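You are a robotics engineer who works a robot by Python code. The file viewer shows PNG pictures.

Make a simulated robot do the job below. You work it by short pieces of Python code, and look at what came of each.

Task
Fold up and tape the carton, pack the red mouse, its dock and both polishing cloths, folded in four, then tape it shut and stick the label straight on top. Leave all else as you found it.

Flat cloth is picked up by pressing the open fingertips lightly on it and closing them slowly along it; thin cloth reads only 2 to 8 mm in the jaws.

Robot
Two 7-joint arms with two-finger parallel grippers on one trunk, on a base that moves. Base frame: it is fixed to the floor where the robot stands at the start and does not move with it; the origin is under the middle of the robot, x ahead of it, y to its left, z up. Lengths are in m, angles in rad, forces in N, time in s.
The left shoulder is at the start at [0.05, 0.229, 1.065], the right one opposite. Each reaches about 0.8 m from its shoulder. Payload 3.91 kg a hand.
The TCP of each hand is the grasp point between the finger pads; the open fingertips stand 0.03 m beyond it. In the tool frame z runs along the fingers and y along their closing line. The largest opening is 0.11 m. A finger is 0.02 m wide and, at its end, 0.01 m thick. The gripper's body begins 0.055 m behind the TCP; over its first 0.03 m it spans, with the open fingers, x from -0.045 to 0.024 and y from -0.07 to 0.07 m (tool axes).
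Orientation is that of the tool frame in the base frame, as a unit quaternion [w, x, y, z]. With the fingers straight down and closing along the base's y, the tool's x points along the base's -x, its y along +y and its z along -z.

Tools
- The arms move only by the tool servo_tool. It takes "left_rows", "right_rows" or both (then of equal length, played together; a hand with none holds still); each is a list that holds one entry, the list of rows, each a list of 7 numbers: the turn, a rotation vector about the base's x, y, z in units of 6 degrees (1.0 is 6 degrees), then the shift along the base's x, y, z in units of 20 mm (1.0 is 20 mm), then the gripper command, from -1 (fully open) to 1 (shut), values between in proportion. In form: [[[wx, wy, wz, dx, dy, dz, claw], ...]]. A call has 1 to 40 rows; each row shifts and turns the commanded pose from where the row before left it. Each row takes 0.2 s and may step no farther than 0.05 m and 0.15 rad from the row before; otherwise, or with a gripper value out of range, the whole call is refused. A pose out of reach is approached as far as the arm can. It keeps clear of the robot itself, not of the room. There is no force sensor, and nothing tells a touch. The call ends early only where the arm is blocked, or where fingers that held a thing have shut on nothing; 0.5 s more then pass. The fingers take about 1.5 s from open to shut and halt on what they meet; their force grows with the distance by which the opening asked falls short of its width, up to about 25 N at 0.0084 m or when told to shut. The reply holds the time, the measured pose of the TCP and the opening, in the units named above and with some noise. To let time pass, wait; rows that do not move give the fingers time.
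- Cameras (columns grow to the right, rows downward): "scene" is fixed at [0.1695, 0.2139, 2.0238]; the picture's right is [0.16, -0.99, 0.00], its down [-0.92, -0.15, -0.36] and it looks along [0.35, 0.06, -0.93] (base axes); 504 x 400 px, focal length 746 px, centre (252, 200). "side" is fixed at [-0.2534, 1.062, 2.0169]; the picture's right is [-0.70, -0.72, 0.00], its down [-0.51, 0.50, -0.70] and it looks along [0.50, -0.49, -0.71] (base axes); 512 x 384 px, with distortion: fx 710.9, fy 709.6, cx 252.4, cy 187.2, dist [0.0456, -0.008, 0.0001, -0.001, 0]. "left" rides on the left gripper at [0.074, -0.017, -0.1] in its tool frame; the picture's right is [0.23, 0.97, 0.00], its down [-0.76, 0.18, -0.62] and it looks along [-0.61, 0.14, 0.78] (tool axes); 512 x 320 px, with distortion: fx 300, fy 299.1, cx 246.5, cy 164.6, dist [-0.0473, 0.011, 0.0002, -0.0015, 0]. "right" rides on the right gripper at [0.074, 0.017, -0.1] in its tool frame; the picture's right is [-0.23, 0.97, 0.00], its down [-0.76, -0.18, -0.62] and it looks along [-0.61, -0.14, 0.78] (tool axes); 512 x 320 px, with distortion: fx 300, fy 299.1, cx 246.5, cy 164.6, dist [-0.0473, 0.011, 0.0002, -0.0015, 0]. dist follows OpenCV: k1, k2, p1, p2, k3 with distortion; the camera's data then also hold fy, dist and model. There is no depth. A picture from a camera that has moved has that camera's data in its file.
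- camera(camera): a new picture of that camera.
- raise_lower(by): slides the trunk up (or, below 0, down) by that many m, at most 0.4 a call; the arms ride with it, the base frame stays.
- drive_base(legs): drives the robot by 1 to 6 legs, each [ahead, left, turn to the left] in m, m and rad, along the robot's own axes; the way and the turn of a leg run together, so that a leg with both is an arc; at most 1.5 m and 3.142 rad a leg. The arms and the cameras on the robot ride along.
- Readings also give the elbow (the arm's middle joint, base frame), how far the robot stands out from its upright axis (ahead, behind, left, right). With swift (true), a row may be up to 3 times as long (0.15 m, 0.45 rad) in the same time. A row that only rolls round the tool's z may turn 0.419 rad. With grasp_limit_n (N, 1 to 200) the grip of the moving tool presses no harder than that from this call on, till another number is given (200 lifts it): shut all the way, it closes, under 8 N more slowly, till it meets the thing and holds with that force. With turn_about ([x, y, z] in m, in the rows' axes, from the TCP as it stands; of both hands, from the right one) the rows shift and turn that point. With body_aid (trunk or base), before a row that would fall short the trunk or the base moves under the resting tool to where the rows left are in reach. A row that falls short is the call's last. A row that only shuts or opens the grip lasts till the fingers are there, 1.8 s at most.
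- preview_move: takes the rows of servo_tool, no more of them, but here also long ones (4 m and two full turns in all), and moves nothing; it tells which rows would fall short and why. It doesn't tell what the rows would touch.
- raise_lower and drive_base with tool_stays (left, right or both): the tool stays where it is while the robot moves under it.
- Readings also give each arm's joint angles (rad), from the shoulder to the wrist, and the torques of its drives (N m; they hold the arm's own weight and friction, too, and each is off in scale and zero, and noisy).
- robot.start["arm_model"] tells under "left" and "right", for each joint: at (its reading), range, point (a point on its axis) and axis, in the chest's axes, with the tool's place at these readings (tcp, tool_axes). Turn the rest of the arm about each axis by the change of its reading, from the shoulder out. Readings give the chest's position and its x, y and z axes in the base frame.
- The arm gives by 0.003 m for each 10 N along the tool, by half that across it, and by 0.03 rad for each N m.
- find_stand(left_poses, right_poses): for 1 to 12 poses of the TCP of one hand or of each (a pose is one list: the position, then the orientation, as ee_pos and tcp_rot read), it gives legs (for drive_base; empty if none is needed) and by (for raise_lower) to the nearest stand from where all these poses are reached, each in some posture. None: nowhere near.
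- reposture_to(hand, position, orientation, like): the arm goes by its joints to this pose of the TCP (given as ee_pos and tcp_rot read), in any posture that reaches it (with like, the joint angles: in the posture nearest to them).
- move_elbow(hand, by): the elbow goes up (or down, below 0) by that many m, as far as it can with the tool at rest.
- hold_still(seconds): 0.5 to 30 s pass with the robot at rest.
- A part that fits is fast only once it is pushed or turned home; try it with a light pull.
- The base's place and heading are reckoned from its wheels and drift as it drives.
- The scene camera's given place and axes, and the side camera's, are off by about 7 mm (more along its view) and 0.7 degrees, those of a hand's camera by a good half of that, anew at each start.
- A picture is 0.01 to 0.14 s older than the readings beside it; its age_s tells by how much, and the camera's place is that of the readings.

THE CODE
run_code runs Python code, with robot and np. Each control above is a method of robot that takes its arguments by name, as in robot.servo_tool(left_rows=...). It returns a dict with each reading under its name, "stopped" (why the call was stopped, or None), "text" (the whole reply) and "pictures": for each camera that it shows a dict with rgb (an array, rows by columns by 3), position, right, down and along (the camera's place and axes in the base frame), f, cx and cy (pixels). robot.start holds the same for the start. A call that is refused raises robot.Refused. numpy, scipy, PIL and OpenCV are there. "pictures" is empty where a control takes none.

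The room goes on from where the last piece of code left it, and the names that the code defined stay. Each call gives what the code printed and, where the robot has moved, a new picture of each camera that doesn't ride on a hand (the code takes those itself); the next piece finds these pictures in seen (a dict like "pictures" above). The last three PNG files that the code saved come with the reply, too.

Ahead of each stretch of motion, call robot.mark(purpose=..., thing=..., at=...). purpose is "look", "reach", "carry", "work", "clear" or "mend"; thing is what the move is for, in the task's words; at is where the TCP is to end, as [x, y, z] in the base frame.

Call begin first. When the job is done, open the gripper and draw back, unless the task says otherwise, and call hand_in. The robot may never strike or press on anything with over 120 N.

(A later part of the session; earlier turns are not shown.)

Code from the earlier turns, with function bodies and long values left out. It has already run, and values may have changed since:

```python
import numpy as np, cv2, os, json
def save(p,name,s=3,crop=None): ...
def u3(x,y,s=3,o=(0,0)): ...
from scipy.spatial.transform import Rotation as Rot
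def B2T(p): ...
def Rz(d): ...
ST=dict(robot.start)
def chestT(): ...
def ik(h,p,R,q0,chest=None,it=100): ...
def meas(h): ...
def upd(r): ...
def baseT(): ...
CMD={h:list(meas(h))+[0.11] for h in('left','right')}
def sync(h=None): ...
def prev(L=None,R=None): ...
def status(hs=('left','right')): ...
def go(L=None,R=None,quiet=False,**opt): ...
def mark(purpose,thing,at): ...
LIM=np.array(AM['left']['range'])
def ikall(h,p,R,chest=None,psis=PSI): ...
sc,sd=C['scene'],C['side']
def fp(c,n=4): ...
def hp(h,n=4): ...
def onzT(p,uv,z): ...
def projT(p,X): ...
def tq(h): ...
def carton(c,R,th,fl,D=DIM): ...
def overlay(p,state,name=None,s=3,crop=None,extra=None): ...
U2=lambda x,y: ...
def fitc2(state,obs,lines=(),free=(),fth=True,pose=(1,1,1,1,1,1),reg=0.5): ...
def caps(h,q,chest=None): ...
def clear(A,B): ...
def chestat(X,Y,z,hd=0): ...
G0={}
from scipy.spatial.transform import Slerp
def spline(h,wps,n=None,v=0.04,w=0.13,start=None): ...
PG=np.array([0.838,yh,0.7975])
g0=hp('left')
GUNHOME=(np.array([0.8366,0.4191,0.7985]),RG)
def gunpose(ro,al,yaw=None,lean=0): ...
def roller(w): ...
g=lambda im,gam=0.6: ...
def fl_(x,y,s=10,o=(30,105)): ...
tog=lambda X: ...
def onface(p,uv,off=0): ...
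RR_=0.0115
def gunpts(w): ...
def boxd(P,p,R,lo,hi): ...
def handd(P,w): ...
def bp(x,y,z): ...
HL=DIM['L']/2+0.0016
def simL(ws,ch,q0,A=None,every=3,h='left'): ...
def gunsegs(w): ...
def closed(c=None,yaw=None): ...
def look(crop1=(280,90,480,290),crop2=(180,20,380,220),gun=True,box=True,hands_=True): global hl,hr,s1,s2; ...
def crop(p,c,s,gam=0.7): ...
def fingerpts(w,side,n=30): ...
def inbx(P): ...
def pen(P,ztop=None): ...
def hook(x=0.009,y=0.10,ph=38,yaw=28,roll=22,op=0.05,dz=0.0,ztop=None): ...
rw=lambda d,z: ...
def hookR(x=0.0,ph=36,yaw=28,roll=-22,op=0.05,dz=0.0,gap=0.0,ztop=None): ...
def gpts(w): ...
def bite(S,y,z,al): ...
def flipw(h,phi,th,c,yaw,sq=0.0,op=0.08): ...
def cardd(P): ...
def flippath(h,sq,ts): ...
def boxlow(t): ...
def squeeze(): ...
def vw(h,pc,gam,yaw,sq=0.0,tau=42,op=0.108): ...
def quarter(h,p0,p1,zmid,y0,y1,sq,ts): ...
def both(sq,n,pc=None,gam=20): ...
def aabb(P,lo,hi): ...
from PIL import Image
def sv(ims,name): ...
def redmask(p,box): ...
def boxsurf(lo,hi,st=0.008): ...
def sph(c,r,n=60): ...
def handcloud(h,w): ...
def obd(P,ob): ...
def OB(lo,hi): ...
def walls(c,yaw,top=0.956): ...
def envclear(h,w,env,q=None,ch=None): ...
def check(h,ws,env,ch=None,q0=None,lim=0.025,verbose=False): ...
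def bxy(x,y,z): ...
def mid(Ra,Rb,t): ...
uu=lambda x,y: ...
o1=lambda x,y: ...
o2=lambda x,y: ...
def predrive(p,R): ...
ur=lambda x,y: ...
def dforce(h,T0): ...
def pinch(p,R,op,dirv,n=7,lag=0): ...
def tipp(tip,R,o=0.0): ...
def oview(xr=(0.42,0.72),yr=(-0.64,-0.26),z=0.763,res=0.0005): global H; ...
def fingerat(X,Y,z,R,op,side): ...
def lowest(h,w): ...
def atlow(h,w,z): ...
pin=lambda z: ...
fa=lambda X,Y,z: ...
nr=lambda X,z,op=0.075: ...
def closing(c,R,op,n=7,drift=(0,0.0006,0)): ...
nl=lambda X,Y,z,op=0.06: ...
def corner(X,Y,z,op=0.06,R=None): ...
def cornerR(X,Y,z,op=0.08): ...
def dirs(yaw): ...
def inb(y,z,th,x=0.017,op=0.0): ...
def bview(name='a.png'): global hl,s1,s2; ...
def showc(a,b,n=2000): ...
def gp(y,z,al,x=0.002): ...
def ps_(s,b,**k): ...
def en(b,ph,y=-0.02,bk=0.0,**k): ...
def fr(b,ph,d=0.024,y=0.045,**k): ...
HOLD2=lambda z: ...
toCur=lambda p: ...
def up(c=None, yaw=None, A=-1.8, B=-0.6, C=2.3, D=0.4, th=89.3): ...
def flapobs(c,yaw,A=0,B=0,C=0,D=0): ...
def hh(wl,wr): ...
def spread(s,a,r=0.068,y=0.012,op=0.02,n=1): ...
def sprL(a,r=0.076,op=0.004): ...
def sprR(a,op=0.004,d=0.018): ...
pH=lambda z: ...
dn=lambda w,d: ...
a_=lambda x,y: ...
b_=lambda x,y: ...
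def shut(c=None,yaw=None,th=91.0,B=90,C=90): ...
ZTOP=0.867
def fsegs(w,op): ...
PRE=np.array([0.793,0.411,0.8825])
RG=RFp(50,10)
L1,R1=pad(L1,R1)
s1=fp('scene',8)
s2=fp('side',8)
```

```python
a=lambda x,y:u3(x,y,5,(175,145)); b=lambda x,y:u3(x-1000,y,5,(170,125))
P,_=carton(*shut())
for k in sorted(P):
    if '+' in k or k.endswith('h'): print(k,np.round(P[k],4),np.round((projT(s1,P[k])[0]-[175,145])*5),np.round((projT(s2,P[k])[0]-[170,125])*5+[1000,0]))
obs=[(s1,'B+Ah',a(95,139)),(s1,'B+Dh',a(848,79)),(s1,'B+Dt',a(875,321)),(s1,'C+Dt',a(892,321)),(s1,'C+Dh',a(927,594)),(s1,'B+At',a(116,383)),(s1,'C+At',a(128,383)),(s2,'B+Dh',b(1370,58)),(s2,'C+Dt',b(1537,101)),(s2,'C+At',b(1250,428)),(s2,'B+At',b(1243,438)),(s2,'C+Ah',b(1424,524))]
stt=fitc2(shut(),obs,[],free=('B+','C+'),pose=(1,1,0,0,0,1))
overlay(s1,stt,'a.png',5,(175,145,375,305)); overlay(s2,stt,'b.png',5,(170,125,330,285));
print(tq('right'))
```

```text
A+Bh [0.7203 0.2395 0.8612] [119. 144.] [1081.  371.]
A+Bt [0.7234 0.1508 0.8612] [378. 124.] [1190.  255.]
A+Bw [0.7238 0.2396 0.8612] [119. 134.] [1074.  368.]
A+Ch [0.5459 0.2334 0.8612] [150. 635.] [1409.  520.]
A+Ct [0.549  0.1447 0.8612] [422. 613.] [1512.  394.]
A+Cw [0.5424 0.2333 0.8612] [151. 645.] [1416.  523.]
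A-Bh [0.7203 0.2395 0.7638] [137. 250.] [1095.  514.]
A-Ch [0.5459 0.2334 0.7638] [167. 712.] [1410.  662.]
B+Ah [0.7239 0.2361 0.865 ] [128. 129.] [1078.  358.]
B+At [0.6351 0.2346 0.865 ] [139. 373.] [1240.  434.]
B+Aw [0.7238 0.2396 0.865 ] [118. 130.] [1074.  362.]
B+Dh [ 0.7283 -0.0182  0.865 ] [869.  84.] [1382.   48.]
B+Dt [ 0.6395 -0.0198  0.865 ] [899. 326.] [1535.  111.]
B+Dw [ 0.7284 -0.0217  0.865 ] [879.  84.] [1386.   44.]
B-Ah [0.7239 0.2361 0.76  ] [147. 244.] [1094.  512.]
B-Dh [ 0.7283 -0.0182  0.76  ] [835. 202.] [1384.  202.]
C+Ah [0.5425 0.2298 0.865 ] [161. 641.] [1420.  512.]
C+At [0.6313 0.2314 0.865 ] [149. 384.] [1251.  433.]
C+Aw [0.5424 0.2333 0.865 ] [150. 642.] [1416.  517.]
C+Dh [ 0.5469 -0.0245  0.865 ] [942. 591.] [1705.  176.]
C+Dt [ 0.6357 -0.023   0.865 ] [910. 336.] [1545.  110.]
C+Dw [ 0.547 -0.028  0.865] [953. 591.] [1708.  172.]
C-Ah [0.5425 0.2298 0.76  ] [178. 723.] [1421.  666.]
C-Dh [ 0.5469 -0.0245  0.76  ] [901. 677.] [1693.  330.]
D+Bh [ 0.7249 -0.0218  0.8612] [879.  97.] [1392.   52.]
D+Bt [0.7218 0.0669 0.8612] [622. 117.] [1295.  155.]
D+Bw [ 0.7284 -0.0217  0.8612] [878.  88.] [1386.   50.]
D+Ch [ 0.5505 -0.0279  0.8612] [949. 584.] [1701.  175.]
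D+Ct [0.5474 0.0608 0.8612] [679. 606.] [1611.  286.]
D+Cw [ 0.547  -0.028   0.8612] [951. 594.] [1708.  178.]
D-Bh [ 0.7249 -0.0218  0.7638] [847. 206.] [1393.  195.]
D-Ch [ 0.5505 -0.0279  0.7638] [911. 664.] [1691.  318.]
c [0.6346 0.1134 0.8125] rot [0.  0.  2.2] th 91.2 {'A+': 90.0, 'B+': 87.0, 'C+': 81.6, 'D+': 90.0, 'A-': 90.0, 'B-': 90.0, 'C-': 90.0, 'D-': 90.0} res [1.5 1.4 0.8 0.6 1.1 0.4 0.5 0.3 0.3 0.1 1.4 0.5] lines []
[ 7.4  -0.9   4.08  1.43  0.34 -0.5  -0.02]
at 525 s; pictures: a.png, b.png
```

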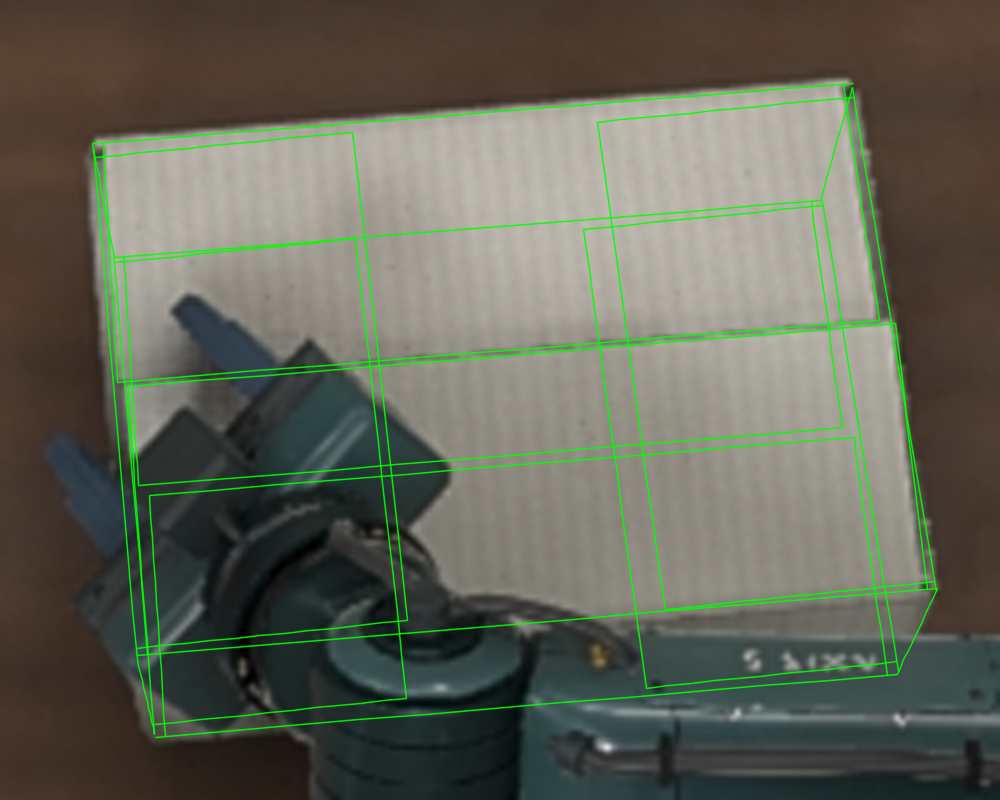

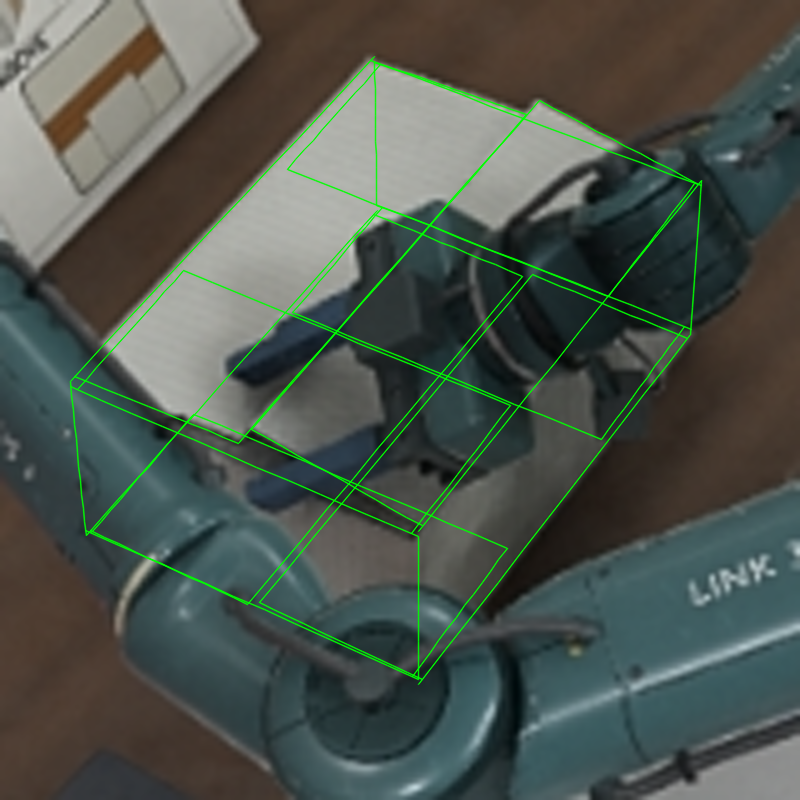

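```python
cB=np.array([0.6346,0.1134,0.8125]); yawB=2.2; sy=Rz(yawB)@np.array([0,1.,0]); sx=Rz(yawB)@np.array([1.,0,0])
T=ZTOP
seq=[('home',(GUNHOME[0],RG,0)),('a',gunpose(bp(0.05,0.01,T+0.07),76)),('b',gunpose(bp(0.05,-0.11,T+0.075),98)),('w',gp(-HL-RR_,T-0.042,110)),('e',gp(-HL,T+0.028,105)),('t',gp(-0.117,T+0.008,97)),('m',gp(-0.01,T+0.008,88)),('l',gp(0.118,T+0.007,72)),('c',gp(0.139,T-0.001,47)),('d',gp(0.137,T-0.022,40)),('d2',gp(0.136,T-0.054,41)),('cut',gp(0.135,T-0.0705,59))]
b0,h0=baseT(); print(b0,h0,chestT())
for z in(1.125,1.09):
    ch=chestat(b0[0],b0[1],z,h0); print('== chest',z)
    for nm,w in seq:
        o=ikall('left',w[0],w[1],ch,np.radians([40,55,70,90,110])); o0=o[o[:,1]==0]
        print(nm,np.round(w[0],3),'m',np.round(o0[:,9],2),np.round(o0[2,2:9],2) if len(o0)>2 else None)
    for nm,w in(('hook',CMD['right']),('hookR',hookR(0.0,roll=-28,dz=-0.003,gap=0.002))):
        o=ikall('right',w[0],w[1],ch,np.radians([30,45,60,75])); o0=o[o[:,1]==0]; print(nm,np.round(o0[:,9],2),np.round(o0[:,10:],2).tolist())
```

```text
[0.134 0.033] 0.013197166630694646 (array([0.1293, 0.0331, 1.1862]), array([[ 0.9999, -0.0152, -0.0006],
       [ 0.0152,  0.9999,  0.0001],
       [ 0.0006, -0.0001,  1.    ]]))
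== chest 1.125
home [0.837 0.419 0.798] m [0.75 0.75 0.75 0.75 0.59] [ 1.08  0.6  -1.15  0.79  0.89 -0.73  0.47]
a [0.676 0.183 1.135] m [0.26 0.41 0.53 0.53 0.53] [ 1.43  0.77 -0.97  1.98  0.97 -1.42 -1.83]
b [ 0.684 -0.015  1.148] m [0.05 0.07 0.13 0.27 0.45] [ 1.46 -0.05 -0.96  1.5   0.46 -1.88 -2.06]
w [ 0.639 -0.093  1.022] m [-0.05  0.05  0.09  0.17  0.2 ] [ 1.23 -0.28 -1.18  1.4   0.18 -1.92 -2.03]
e [ 0.637 -0.064  1.097] m [-0.03 -0.02  0.01  0.11  0.28] [ 1.34 -0.21 -1.04  1.52  0.28 -2.   -2.05]
t [ 0.636 -0.02   1.081] m [0.01 0.01 0.06 0.2  0.39] [ 1.29 -0.02 -1.05  1.74  0.38 -1.95 -1.92]
m [0.63  0.119 1.081] m [0.02 0.11 0.24 0.39 0.39] [ 1.26  0.51 -0.96  2.12  0.67 -1.77 -1.81]
l [0.623 0.303 1.068] m [ 0.3   0.3   0.3   0.3  -0.28] [ 1.01  1.3  -0.76  2.21  1.12 -1.03 -1.95]
c [0.62  0.399 1.011] m [ 0.49  0.5   0.44 -1.46 -0.27] [-0.37  1.36  0.38  1.98  1.82 -0.53 -2.56]
d [0.619 0.414 0.971] m [ 0.33  0.28  0.12 -0.49 -0.3 ] [-0.36  1.28  0.28  1.88  2.11 -0.48 -2.88]
d2 [0.619 0.41  0.942] m [ 0.26  0.21  0.06 -0.05 -0.43] [-0.31  1.25  0.17  1.86  2.1  -0.46 -2.94]
cut [0.621 0.362 0.969] m [ 0.43  0.43  0.43  0.04 -0.54] [-0.05  1.3  -0.    2.08  1.26 -0.59 -2.24]
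hook [0.13 0.23 0.29 0.33] [[0.35, -0.1, 0.88], [0.39, -0.12, 0.9], [0.42, -0.14, 0.93], [0.45, -0.15, 0.97]]
hookR [0.45 0.45 0.45 0.45] [[0.3, -0.27, 0.84], [0.33, -0.32, 0.88], [0.36, -0.35, 0.92], [0.39, -0.37, 0.97]]
== chest 1.09
home [0.837 0.419 0.798] m [0.85 0.85 0.85 0.85 0.56] [ 1.12  0.65 -1.15  0.88  0.89 -0.81  0.5 ]
a [0.676 0.183 1.135] m [0.21 0.37 0.55 0.58 0.58] [ 1.52  0.75 -0.97  1.93  1.04 -1.46 -1.85]
b [ 0.684 -0.015  1.148] m [0.03 0.04 0.1  0.24 0.43] [ 1.53 -0.09 -0.91  1.44  0.48 -1.91 -2.11]
w [ 0.639 -0.093  1.022] m [-0.09  0.02  0.05  0.13  0.2 ] [ 1.29 -0.3  -1.12  1.39  0.2  -1.96 -2.08]
e [ 0.637 -0.064  1.097] m [-0.08 -0.05 -0.02  0.08  0.26] [ 1.41 -0.24 -0.98  1.48  0.3  -2.03 -2.1 ]
t [ 0.636 -0.02   1.081] m [-0.04 -0.04  0.02  0.16  0.36] [ 1.36 -0.05 -0.99  1.71  0.42 -1.99 -1.96]
m [0.63  0.119 1.081] m [-0.05  0.05  0.19  0.42  0.43] [ 1.34  0.48 -0.92  2.08  0.74 -1.82 -1.84]
l [0.623 0.303 1.068] m [ 0.33  0.33  0.33  0.28 -0.29] [ 1.28  1.31 -0.93  2.18  1.22 -1.07 -1.96]
c [0.62  0.399 1.011] m [ 0.53  0.53  0.5  -1.58 -0.25] [-0.44  1.41  0.53  1.99  1.85 -0.57 -2.5 ]
d [0.619 0.414 0.971] m [ 0.42  0.37  0.23 -1.2  -0.22] [-0.43  1.33  0.41  1.91  2.09 -0.51 -2.78]
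d2 [0.619 0.41  0.942] m [ 0.36  0.32  0.18 -0.73 -0.29] [-0.36  1.29  0.29  1.9   2.06 -0.48 -2.82]
cut [0.621 0.362 0.969] m [ 0.41  0.41  0.41 -0.53 -0.47] [-0.01  1.36  0.04  2.1   1.33 -0.64 -2.21]
hook [0.1  0.2  0.28 0.33] [[0.36, -0.09, 0.85], [0.4, -0.12, 0.88], [0.43, -0.14, 0.91], [0.46, -0.15, 0.95]]
hookR [0.41 0.41 0.41 0.41] [[0.31, -0.26, 0.82], [0.34, -0.31, 0.85], [0.37, -0.35, 0.9], [0.4, -0.37, 0.95]]
at 525 s; pictures: none, as the robot has not moved
```

```python
mark('reach','tape gun',PRE)
keep=list(CMD['right'])
r=upd(robot.raise_lower(by=-0.06,tool_stays='right')); print(r['stopped'],r['time'],r['chest position'])
sync(); CMD['right']=keep; CMD['left'][2]=0.055; status()
hl=hp('left',4); s1=fp('scene'); 
ex=[(G0['hFL'],G0['hFR']),(G0['hFR'],G0['hRR']),(G0['hRR'],G0['hRL']),(G0['hRL'],G0['hFL'])]
overlay(hl,None,'b.png',2,extra=ex); overlay(s1,stt,'a.png',5,(175,145,375,305));
```

```text
None 526.1 [0.1194, 0.0599, 1.1257]
left p [0.7923 0.4093 0.8835] err mm [0. 0. 0.] deg 0.0 w 0.0545 q [1.065, 0.78, -1.03, 1.244, 0.791, -1.004, 0.632] elb [0.38 0.47 1.02]
right p [0.6091 0.219  0.8875] err mm [-1.8  3.   5.1] deg 1.2 w 0.0517 q [1.073, -0.051, -1.464, 1.541, 0.246, -1.22, 0.773] elb [ 0.46 -0.16  0.98]
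at 526 s; pictures: scene, side, b.png, a.png
```

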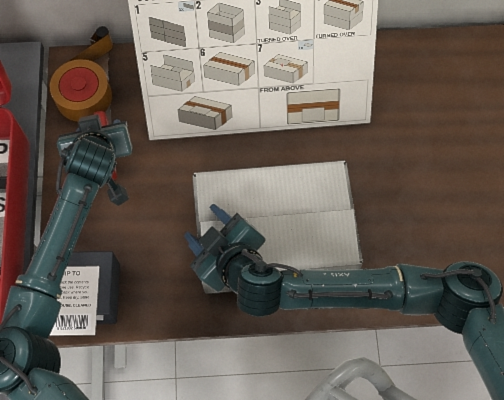

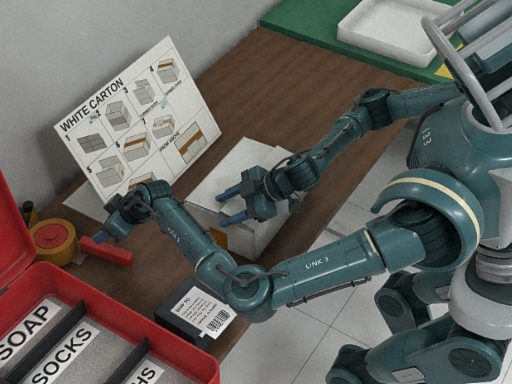

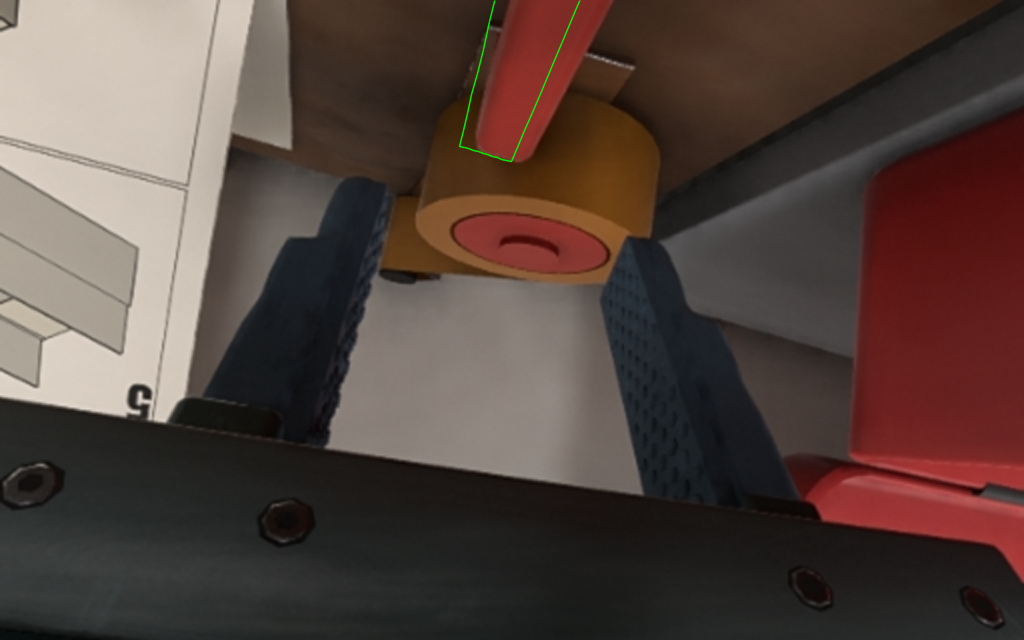

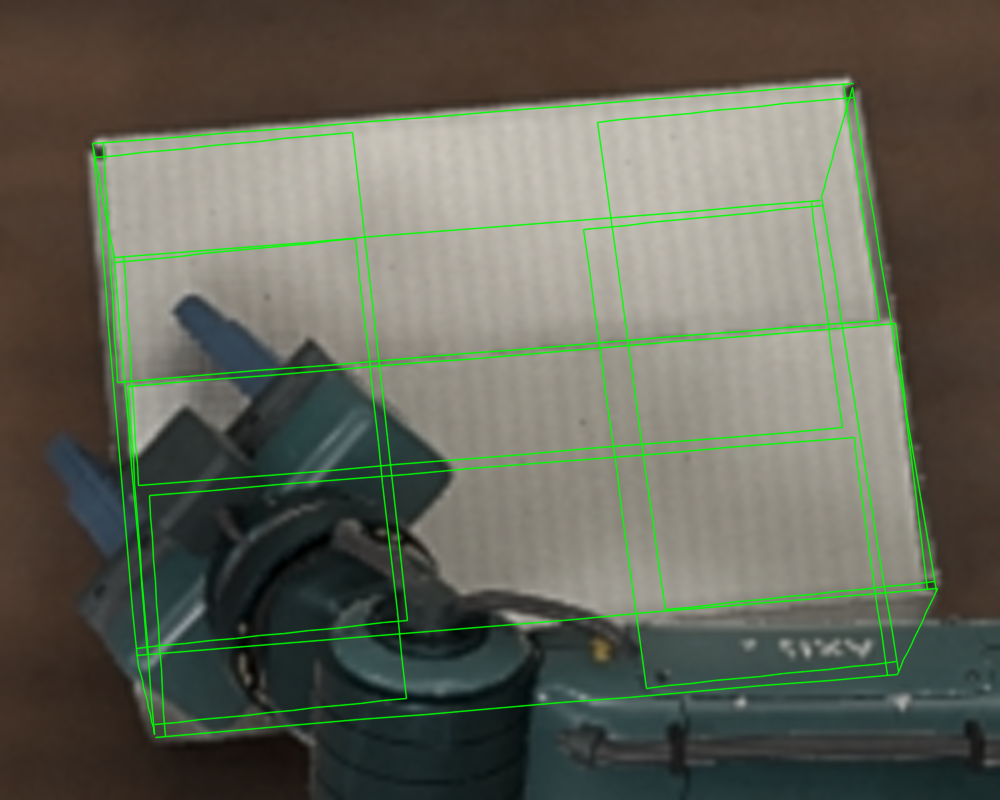

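```python
pf=onzT(hl,U2(503,160),0.8045); pr_=onzT(hl,U2(561,2),0.8045); print(pf,pr_,np.degrees(np.arctan2(*(pf-pr_)[1::-1])))
dh=(pf-pr_); yh=pr_[1]+dh[1]*(0.838-pr_[0])/dh[0]; print(yh,PG)
print(g0['position'],B2T(g0['position']))
save(g0,'c.png',2)
s1=fp('scene',6); Image.fromarray(np.hstack([crop(sc,(30,15,170,190),4,1),crop(s1,(30,15,170,190),4,1)])).save('a.png')
```

```text
[0.8792 0.43   0.8045] [0.7963 0.4136 0.8045] 11.169980882707375
0.42182182009323 [0.838  0.4194 0.7975]
[0.6284 0.529  0.8245] [0.7263 0.3837 0.8245]
at 526 s; pictures: c.png, a.png
```

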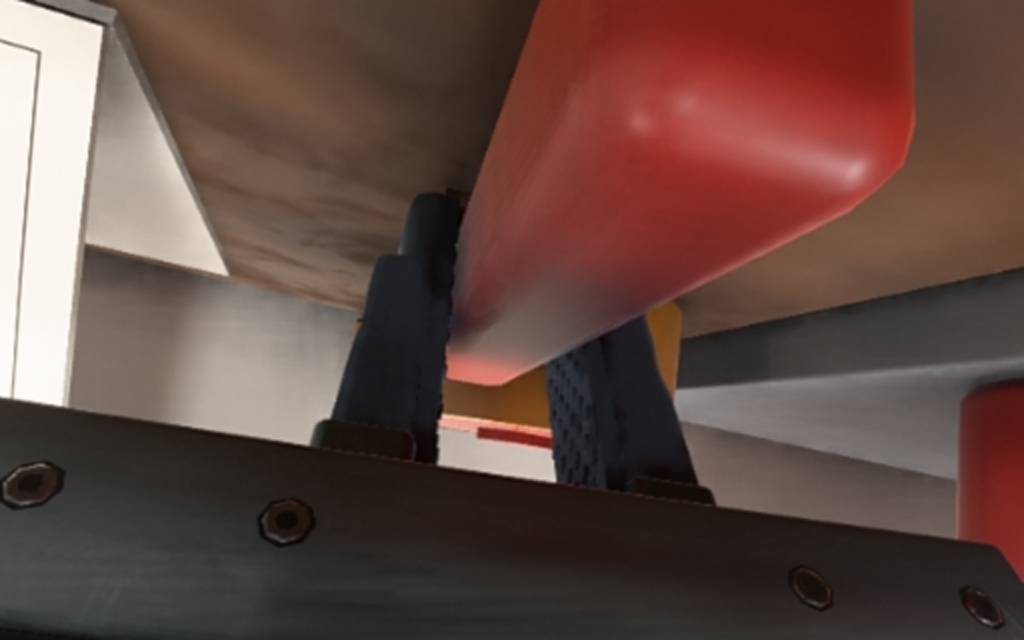

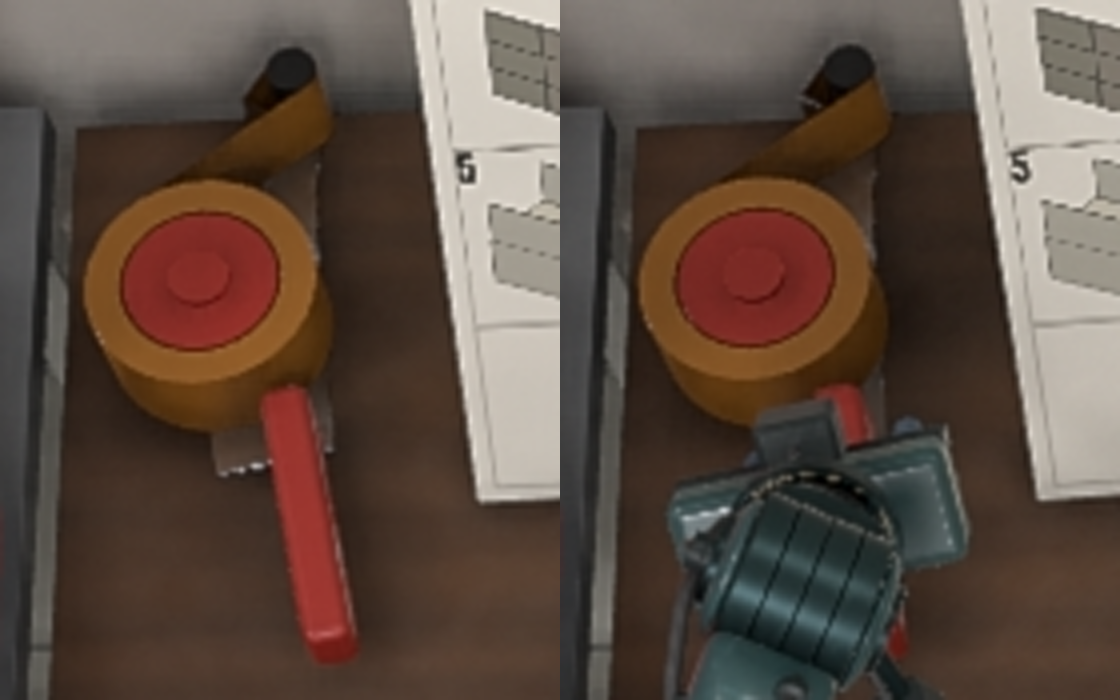

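```python
PG2=np.array([0.838,0.4216,0.7975])
L1=spline('left',[(PG2+[-0.012,-0.002,0.03],RG,0.052),(PG2,RG,0.05)],v=0.025)
mark('reach','tape gun',PG2); go(L1,None)
hl=hp('left'); overlay(hl,None,'a.png',2);
go([(PG2,RG,0.0)],None)
g2=hp('left',3); GH2=meas('left')
Image.fromarray(np.vstack([overlay(g0,None,None,2),overlay(g2,None,None,2)])).save('b.png')
```

```text
t 527.9 chest z 1.1257
left p [0.8376 0.4224 0.7962] err mm [-0.4  0.8 -1.3] deg 0.3 w 0.05 q [1.072, 0.513, -1.026, 0.677, 0.857, -0.738, 0.361] elb [0.42 0.4  1.  ]
t 528.9 chest z 1.1258
left p [0.8382 0.4221 0.7969] err mm [ 0.2  0.5 -0.6] deg 0.4 w 0.022 q [1.072, 0.513, -1.028, 0.677, 0.85, -0.737, 0.361] elb [0.42 0.4  1.  ]
at 529 s; pictures: scene, side, a.png, b.png
```

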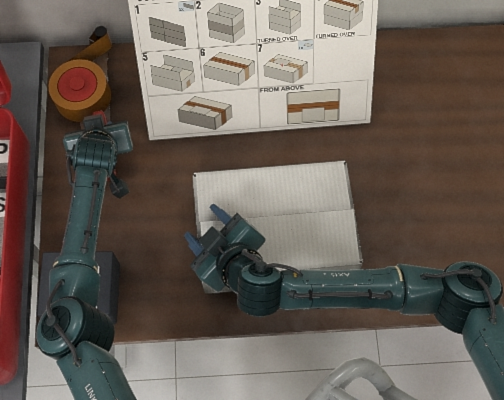

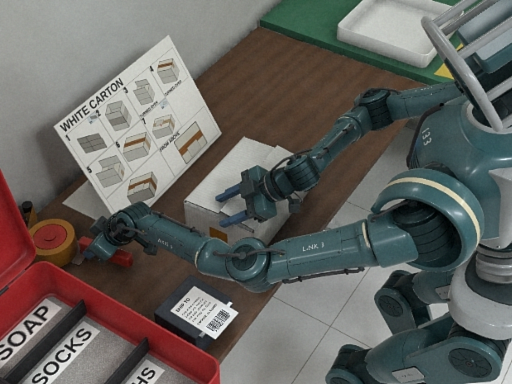

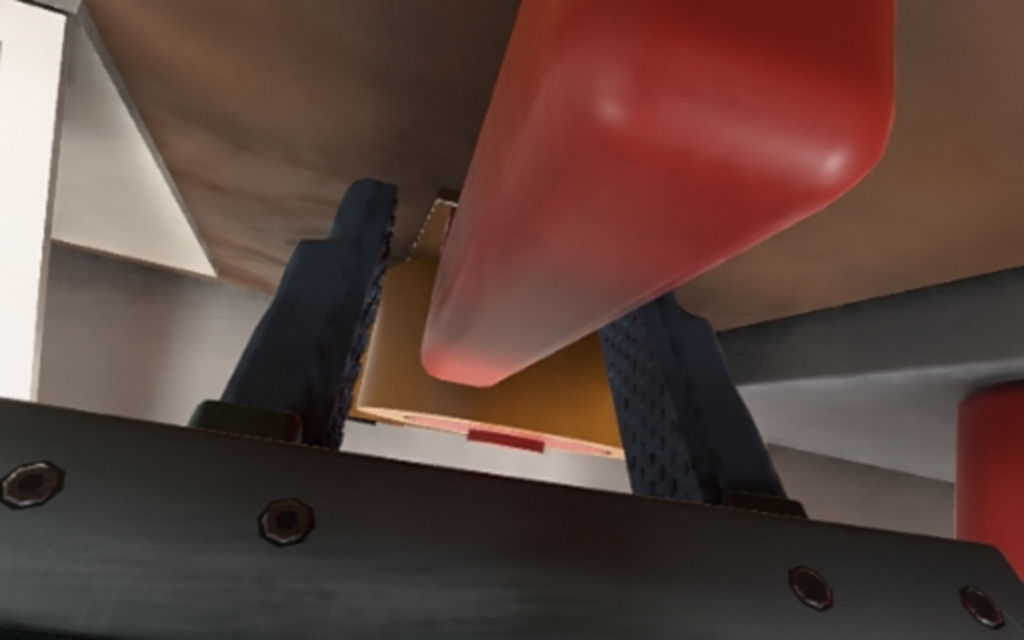

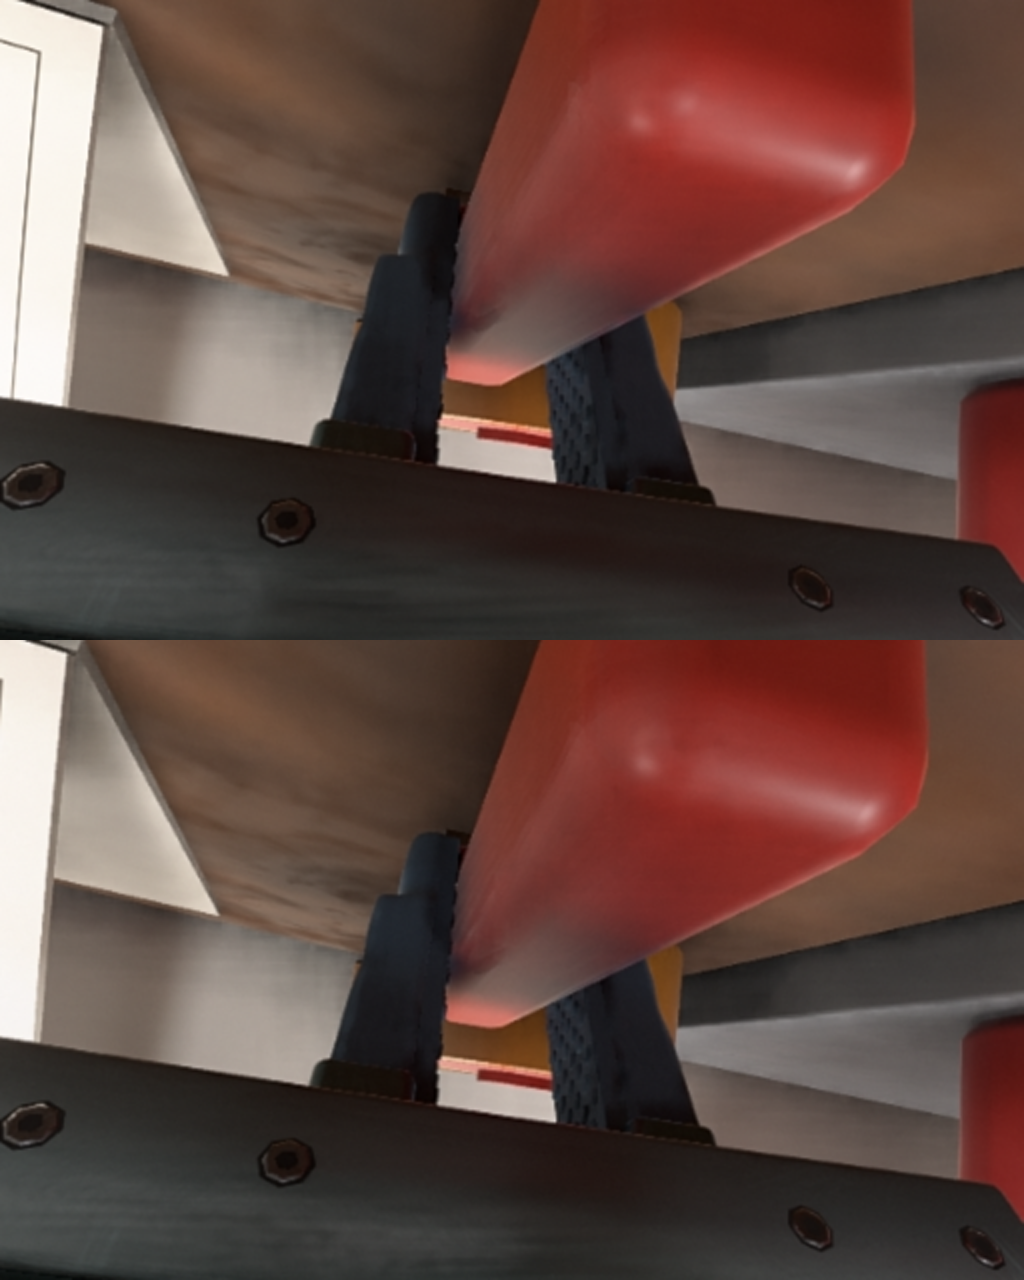

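```python
ZS=ZTOP-0.044
V1=gunpose([0.69,0.30,0.955],55)
mm=Slerp([0,1],Rot.from_matrix([RG,V1[1]]))([0.07,0.5]).as_matrix()
La=spline('left',[(PG2+[-0.002,0,0.02],RG,0.0),(PG2+[-0.03,0,0.075],RG,0.0)],v=0.022)
Lb=spline('left',[([0.73,0.43,0.965],mm[0],0),([0.695,0.435,1.085],mm[1],0),V1,gunpose([0.70,0.135,0.95],76),gunpose([0.69,0.0,0.945],98),gunpose([0.655,-0.062,0.90],107),gunpose(bp(0.002,-HL-RR_-0.020,ZS),110)],v=0.04,w=0.135,start=La[-1])
L1=La+Lb; print(len(L1))
A=caps('right',ST['right_joint angles']); H=meas('right'); H=(H[0]+[0,0.0065,0],H[1],0.052)
q=np.array(ST['left_joint angles'])
for i,w in enumerate(L1):
    q,e,el=ik('left',w[0],w[1],q); m=np.minimum(q-LIM[:,0],LIM[:,1]-q).min(); Gp=gunpts(w)
    print(i,np.round(w[0],3),'ro',np.round(roller(w),3),'card %.3f box %.3f hand %.3f zmin %.3f'%(cardd(Gp),-pen(Gp),handd(Gp,H),Gp[:,2].min()),'m %.2f'%m,np.round(q,2),np.round(el,2),clear(A,caps('left',q)))
prev(L1,None)
```

```text
0.904] ro [0.985 0.425 0.901] card 0.072 box 0.151 hand 0.153 zmin 0.870 m 0.96 [ 1.07  0.85 -1.    1.32  0.82 -1.04  0.56] [0.37 0.49 1.03] (np.float64(0.131), 'fing', 'cam')
5 [0.751 0.428 0.934] ro [0.958 0.42  0.933] card 0.067 box 0.156 hand 0.152 zmin 0.900 m 0.91 [ 1.07  0.96 -0.99  1.49  0.83 -1.1   0.57] [0.35 0.51 1.04] (np.float64(0.142), 'fing', 'body')
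6 [0.733 0.43  0.959] ro [0.939 0.414 0.96 ] card 0.060 box 0.154 hand 0.160 zmin 0.924 m 0.87 [ 1.08  1.03 -0.98  1.6   0.85 -1.14  0.55] [0.33 0.52 1.05] (np.float64(0.15), 'fing', 'body')
7 [0.725 0.431 0.978] ro [0.93  0.401 0.981] card 0.050 box 0.147 hand 0.174 zmin 0.943 m 0.85 [ 1.1   1.07 -0.98  1.66  0.86 -1.14  0.47] [0.32 0.53 1.06] (np.float64(0.152), 'motor', 'body')
8 [0.719 0.432 0.995] ro [0.92  0.384 1.001] card 0.046 box 0.139 hand 0.190 zmin 0.961 m 0.80 [ 1.11  1.11 -0.98  1.71  0.86 -1.13  0.38] [0.31 0.53 1.07] (np.float64(0.153), 'motor', 'body')
9 [0.714 0.432 1.012] ro [0.91  0.367 1.017] card 0.047 box 0.132 hand 0.205 zmin 0.977 m 0.76 [ 1.13  1.14 -0.99  1.75  0.86 -1.11  0.28] [0.31 0.54 1.08] (np.float64(0.155), 'motor', 'body')
10 [0.71  0.433 1.027] ro [0.9   0.351 1.031] card 0.055 box 0.129 hand 0.216 zmin 0.993 m 0.73 [ 1.15  1.17 -0.99  1.78  0.87 -1.09  0.17] [0.3  0.54 1.08] (np.float64(0.159), 'motor', 'body')
11 [0.706 0.434 1.041] ro [0.888 0.336 1.042] card 0.067 box 0.141 hand 0.226 zmin 1.007 m 0.71 [ 1.17  1.21 -0.99  1.81  0.88 -1.06  0.06] [0.29 0.55 1.09] (np.float64(0.165), 'motor', 'body')
12 [0.703 0.434 1.054] ro [0.876 0.321 1.05 ] card 0.081 box 0.150 hand 0.235 zmin 1.017 m 0.69 [ 1.18  1.23 -0.99  1.83  0.9  -1.02 -0.06] [0.29 0.55 1.09] (np.float64(0.171), 'motor', 'body')
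13 [0.701 0.435 1.065] ro [0.864 0.308 1.055] card 0.094 box 0.155 hand 0.240 zmin 1.022 m 0.67 [ 1.2   1.26 -0.99  1.84  0.92 -0.98 -0.19] [0.28 0.55 1.1 ] (np.float64(0.178), 'motor', 'body')
14 [0.699 0.435 1.074] ro [0.851 0.296 1.057] card 0.106 box 0.157 hand 0.233 zmin 1.024 m 0.66 [ 1.21  1.29 -1.    1.85  0.95 -0.94 -0.32] [0.27 0.56 1.1 ] (np.float64(0.185), 'motor', 'body')
15 [0.696 0.435 1.081] ro [0.837 0.285 1.055] card 0.117 box 0.157 hand 0.226 zmin 1.024 m 0.66 [ 1.21  1.31 -1.    1.86  0.99 -0.89 -0.46] [0.27 0.56 1.1 ] (np.float64(0.192), 'motor', 'body')
16 [0.694 0.435 1.087] ro [0.822 0.277 1.051] card 0.127 box 0.154 hand 0.216 zmin 1.021 m 0.66 [ 1.22  1.33 -1.    1.86  1.03 -0.84 -0.6 ] [0.26 0.56 1.11] (np.float64(0.2), 'motor', 'body')
17 [0.692 0.435 1.091] ro [0.807 0.27  1.045] card 0.137 box 0.149 hand 0.197 zmin 1.016 m 0.66 [ 1.22  1.35 -1.01  1.86  1.08 -0.79 -0.76] [0.25 0.56 1.11] (np.float64(0.207), 'motor', 'body')
18 [0.69  0.435 1.095] ro [0.792 0.265 1.037] card 0.146 box 0.142 hand 0.179 zmin 1.009 m 0.66 [ 1.23  1.37 -1.02  1.85  1.14 -0.75 -0.92] [0.25 0.56 1.11] (np.float64(0.215), 'motor', 'body')
19 [0.688 0.434 1.098] ro [0.777 0.262 1.028] card 0.155 box 0.135 hand 0.161 zmin 1.002 m 0.67 [ 1.23  1.39 -1.02  1.84  1.22 -0.71 -1.1 ] [0.24 0.57 1.11] (np.float64(0.222), 'motor', 'body')
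20 [0.686 0.434 1.101] ro [0.763 0.261 1.018] card 0.163 box 0.127 hand 0.144 zmin 0.994 m 0.68 [ 1.24  1.4  -1.02  1.83  1.3  -0.68 -1.29] [0.24 0.57 1.11] (np.float64(0.23), 'motor', 'body')
21 [0.684 0.433 1.104] ro [0.749 0.262 1.007] card 0.170 box 0.118 hand 0.130 zmin 0.985 m 0.70 [ 1.24  1.41 -1.02  1.82  1.4  -0.67 -1.49] [0.24 0.57 1.11] (np.float64(0.239), 'motor', 'body')
22 [0.683 0.432 1.106] ro [0.735 0.264 0.997] card 0.176 box 0.110 hand 0.117 zmin 0.977 m 0.72 [ 1.25  1.41 -1.02  1.8   1.49 -0.66 -1.69] [0.24 0.57 1.11] (np.float64(0.242), 'motor', 'motor')
23 [0.681 0.431 1.109] ro [0.723 0.269 0.986] card 0.182 box 0.101 hand 0.104 zmin 0.968 m 0.74 [ 1.25  1.41 -1.01  1.78  1.59 -0.67 -1.89] [0.24 0.57 1.11] (np.float64(0.242), 'wrist', 'upper')
24 [0.68  0.429 1.111] ro [0.712 0.276 0.976] card 0.187 box 0.093 hand 0.096 zmin 0.960 m 0.76 [ 1.25  1.4  -1.    1.75  1.67 -0.7  -2.09] [0.24 0.57 1.11] (np.float64(0.242), 'wrist', 'upper')
25 [0.68  0.428 1.114] ro [0.702 0.284 0.967] card 0.191 box 0.086 hand 0.091 zmin 0.953 m 0.73 [ 1.26  1.39 -0.99  1.72  1.74 -0.74 -2.27] [0.24 0.57 1.11] (np.float64(0.242), 'wrist', 'upper')
26 [0.679 0.426 1.117] ro [0.694 0.294 0.959] card 0.194 box 0.080 hand 0.088 zmin 0.947 m 0.57 [ 1.27  1.38 -0.98  1.69  1.79 -0.79 -2.44] [0.25 0.56 1.11] (np.float64(0.242), 'wrist', 'upper')
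27 [0.679 0.422 1.121] ro [0.69  0.301 0.954] card 0.195 box 0.075 hand 0.088 zmin 0.942 m 0.51 [ 1.29  1.36 -0.97  1.69  1.78 -0.83 -2.5 ] [0.25 0.56 1.11] (np.float64(0.242), 'wrist', 'upper')
28 [0.681 0.401 1.126] ro [0.691 0.291 0.952] card 0.193 box 0.074 hand 0.081 zmin 0.941 m 0.60 [ 1.33  1.32 -0.98  1.73  1.66 -0.88 -2.4 ] [0.26 0.56 1.11] (np.float64(0.233), 'motor', 'fing')
29 [0.683 0.367 1.132] ro [0.693 0.266 0.952] card 0.191 box 0.073 hand 0.067 zmin 0.940 m 0.72 [ 1.38  1.25 -1.    1.8   1.51 -0.93 -2.27] [0.28 0.55 1.12] (np.float64(0.217), 'motor', 'fing')
30 [0.686 0.323 1.138] ro [0.696 0.233 0.952] card 0.189 box 0.074 hand 0.050 zmin 0.941 m 0.66 [ 1.44  1.16 -1.03  1.85  1.36 -1.02 -2.12] [0.31 0.54 1.12] (np.float64(0.199), 'wrist', 'motor')
31 [0.689 0.276 1.143] ro [0.698 0.197 0.952] card 0.187 box 0.074 hand 0.045 zmin 0.941 m 0.63 [ 1.49  1.03 -1.07  1.88  1.23 -1.12 -2.  ] [0.35 0.52 1.12] (np.float64(0.179), 'wrist', 'motor')
32 [0.691 0.23  1.147] ro [0.7   0.162 0.952] card 0.186 box 0.073 hand 0.044 zmin 0.940 m 0.63 [ 1.54  0.9  -1.11  1.89  1.13 -1.22 -1.9 ] [0.38 0.5  1.13] (np.float64(0.163), 'wrist', 'motor')
33 [0.692 0.19  1.148] ro [0.7   0.133 0.95 ] card 0.185 box 0.072 hand 0.051 zmin 0.939 m 0.64 [ 1.59  0.78 -1.15  1.87  1.05 -1.3  -1.84] [0.41 0.47 1.14] (np.float64(0.154), 'wrist', 'motor')
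34 [0.692 0.152 1.149] ro [0.699 0.109 0.947] card 0.184 box 0.069 hand 0.062 zmin 0.936 m 0.63 [ 1.63  0.66 -1.2   1.84  1.   -1.38 -1.8 ] [0.43 0.44 1.15] (np.float64(0.15), 'wrist', 'motor')
35 [0.691 0.115 1.15 ] ro [0.698 0.085 0.945] card 0.184 box 0.067 hand 0.076 zmin 0.934 m 0.56 [ 1.67  0.53 -1.24  1.79  0.96 -1.45 -1.78] [0.45 0.41 1.16] (np.float64(0.151), 'wrist', 'motor')
36 [0.69  0.077 1.15 ] ro [0.696 0.06  0.944] card 0.185 box 0.066 hand 0.091 zmin 0.933 m 0.50 [ 1.71  0.4  -1.28  1.72  0.94 -1.51 -1.76] [0.46 0.37 1.17] (np.float64(0.144), 'wrist', 'fore')
37 [0.688 0.04  1.15 ] ro [0.694 0.037 0.944] card 0.186 box 0.065 hand 0.108 zmin 0.932 m 0.45 [ 1.75  0.27 -1.32  1.63  0.92 -1.56 -1.76] [0.47 0.33 1.18] (np.float64(0.137), 'wrist', 'fore')
38 [0.686 0.005 1.151] ro [0.692 0.015 0.944] card 0.189 box 0.066 hand 0.125 zmin 0.933 m 0.41 [ 1.78  0.14 -1.35  1.53  0.92 -1.59 -1.77] [0.48 0.29 1.19] (np.float64(0.132), 'wrist', 'fore')
39 [ 0.684 -0.03   1.15 ] ro [ 0.689 -0.006  0.945] card 0.192 box 0.066 hand 0.142 zmin 0.933 m 0.39 [ 1.81  0.02 -1.38  1.41  0.92 -1.62 -1.79] [0.48 0.25 1.2 ] (np.float64(0.12), 'wrist', 'upper')
40 [ 0.673 -0.07   1.139] ro [ 0.678 -0.036  0.935] card 0.196 box 0.057 hand 0.163 zmin 0.924 m 0.28 [ 1.82 -0.12 -1.42  1.3   0.91 -1.64 -1.79] [0.47 0.21 1.2 ] (np.float64(0.105), 'wrist', 'upper')
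41 [ 0.659 -0.104  1.119] ro [ 0.664 -0.06   0.917] card 0.199 box 0.041 hand 0.181 zmin 0.905 m 0.16 [ 1.81 -0.24 -1.46  1.22  0.89 -1.66 -1.77] [0.46 0.17 1.2 ] (np.float64(0.093), 'wrist', 'upper')
42 [ 0.65  -0.114  1.095] ro [ 0.654 -0.061  0.895] card 0.196 box 0.031 hand 0.184 zmin 0.884 m 0.12 [ 1.78 -0.28 -1.5   1.21  0.88 -1.67 -1.75] [0.46 0.16 1.19] (np.float64(0.083), 'wrist', 'upper')
43 [ 0.643 -0.114  1.062] ro [ 0.647 -0.056  0.864] card 0.186 box 0.020 hand 0.189 zmin 0.852 m 0.12 [ 1.73 -0.29 -1.56  1.25  0.85 -1.67 -1.71] [0.47 0.16 1.17] (np.float64(0.069), 'wrist', 'upper')
44 [ 0.639 -0.113  1.02 ] ro [ 0.643 -0.05   0.823] card 0.174 box 0.015 hand 0.197 zmin 0.811 m 0.11 [ 1.67 -0.29 -1.63  1.28  0.81 -1.66 -1.66] [0.47 0.16 1.15] (np.float64(0.046), 'upper', 'wrist')
every row is in reach
at 529 s; pictures: scene, side
```

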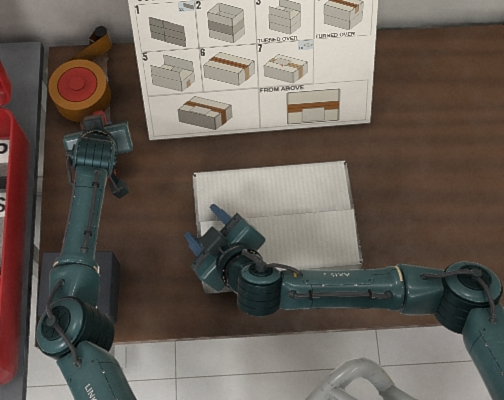

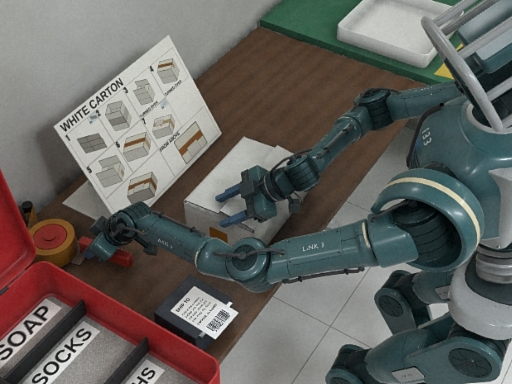

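```python
V1=gunpose([0.712,0.225,0.968],64)
mm=Slerp([0,1],Rot.from_matrix([RG,V1[1]]))([0.07,0.5]).as_matrix()
La=spline('left',[(PG2+[-0.002,0,0.02],RG,0.0),(PG2+[-0.03,0,0.075],RG,0.0)],v=0.028)
Lb=spline('left',[([0.73,0.43,0.965],mm[0],0),([0.70,0.415,1.09],mm[1],0),V1,gunpose([0.703,0.115,0.95],79),gunpose([0.69,0.0,0.94],98),gunpose([0.658,-0.058,0.895],107),gunpose(bp(0.002,-HL-RR_-0.020,ZS),110)],v=0.045,w=0.145,start=La[-1],n=36)
L1=La+Lb; print(len(L1))
q=np.array(ST['left_joint angles']); R_=[]
for i,w in enumerate(L1):
    q,e,el=ik('left',w[0],w[1],q); m=np.minimum(q-LIM[:,0],LIM[:,1]-q).min(); Gp=gunpts(w)
    R_.append([cardd(Gp),-pen(Gp),handd(Gp,H),m,clear(A,caps('left',q))[0]])
print(np.round(np.min(R_,0),3),np.argmin(R_,0))
print(np.round([roller(w) for w in L1[::3]],3))
prev(L1,None)
```

```text
39
[0.042 0.015 0.052 0.11  0.046] [ 7 38 28 38 38]
[[ 1.041  0.43   0.818]
 [ 0.982  0.425  0.904]
 [ 0.927  0.392  0.985]
 [ 0.895  0.336  1.027]
 [ 0.857  0.287  1.043]
 [ 0.818  0.254  1.037]
 [ 0.779  0.234  1.021]
 [ 0.744  0.226  0.999]
 [ 0.718  0.225  0.976]
 [ 0.708  0.179  0.957]
 [ 0.7    0.086  0.947]
 [ 0.692  0.01   0.94 ]
 [ 0.659 -0.059  0.898]]
every row is in reach
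at 529 s; pictures: scene, side
```

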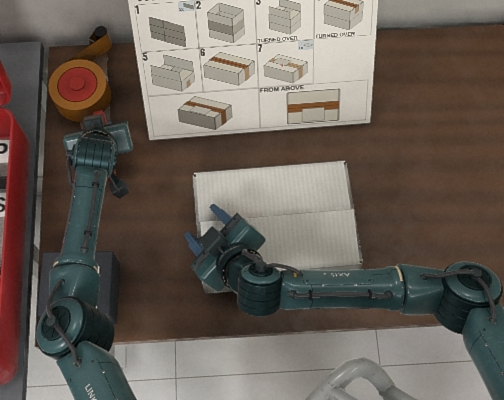

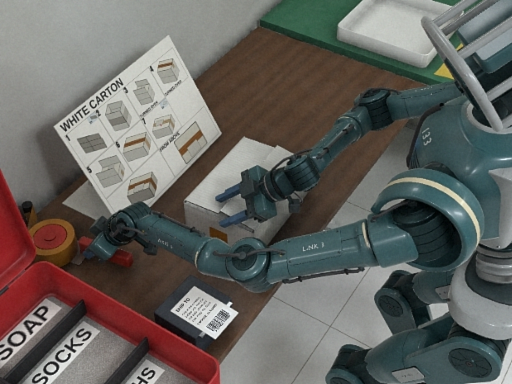

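```python
wl=L1[-1]; wp=L1[-2]
L1=L1[:-1]+[(wp[0]*0.35+wl[0]*0.65,mid(wp[1],wl[1],0.65) if callable(mid) else wl[1],0.0),wl]
mark('carry','tape gun',L1[-1][0]); go(L1,None); status(['right'])
s1=fp('scene',4); s2=fp('side',4); hl=hp('left',3); hr=hp('right'); ex=gunsegs(meas('left'))
Image.fromarray(np.hstack([overlay(s1,stt,None,5,(270,110,450,290),extra=ex),overlay(s2,stt,None,5,(180,50,360,230),extra=ex)])).save('a.png')
overlay(hl,stt,'b.png',2.5,extra=ex);
```

```text
t 537.5 chest z 1.1248
left p [ 0.6392 -0.1114  1.0176] err mm [-0.1  1.7 -2.4] deg 0.6 w 0.022 q [1.688, -0.281, -1.649, 1.295, 0.838, -1.639, -1.63] elb [0.47 0.16 1.16]
right p [0.6093 0.2184 0.8869] err mm [-1.6  2.4  4.5] deg 1.2 w 0.0517 q [1.075, -0.049, -1.464, 1.545, 0.246, -1.223, 0.775] elb [ 0.46 -0.16  0.98]
at 538 s; pictures: scene, side, a.png, b.png
```

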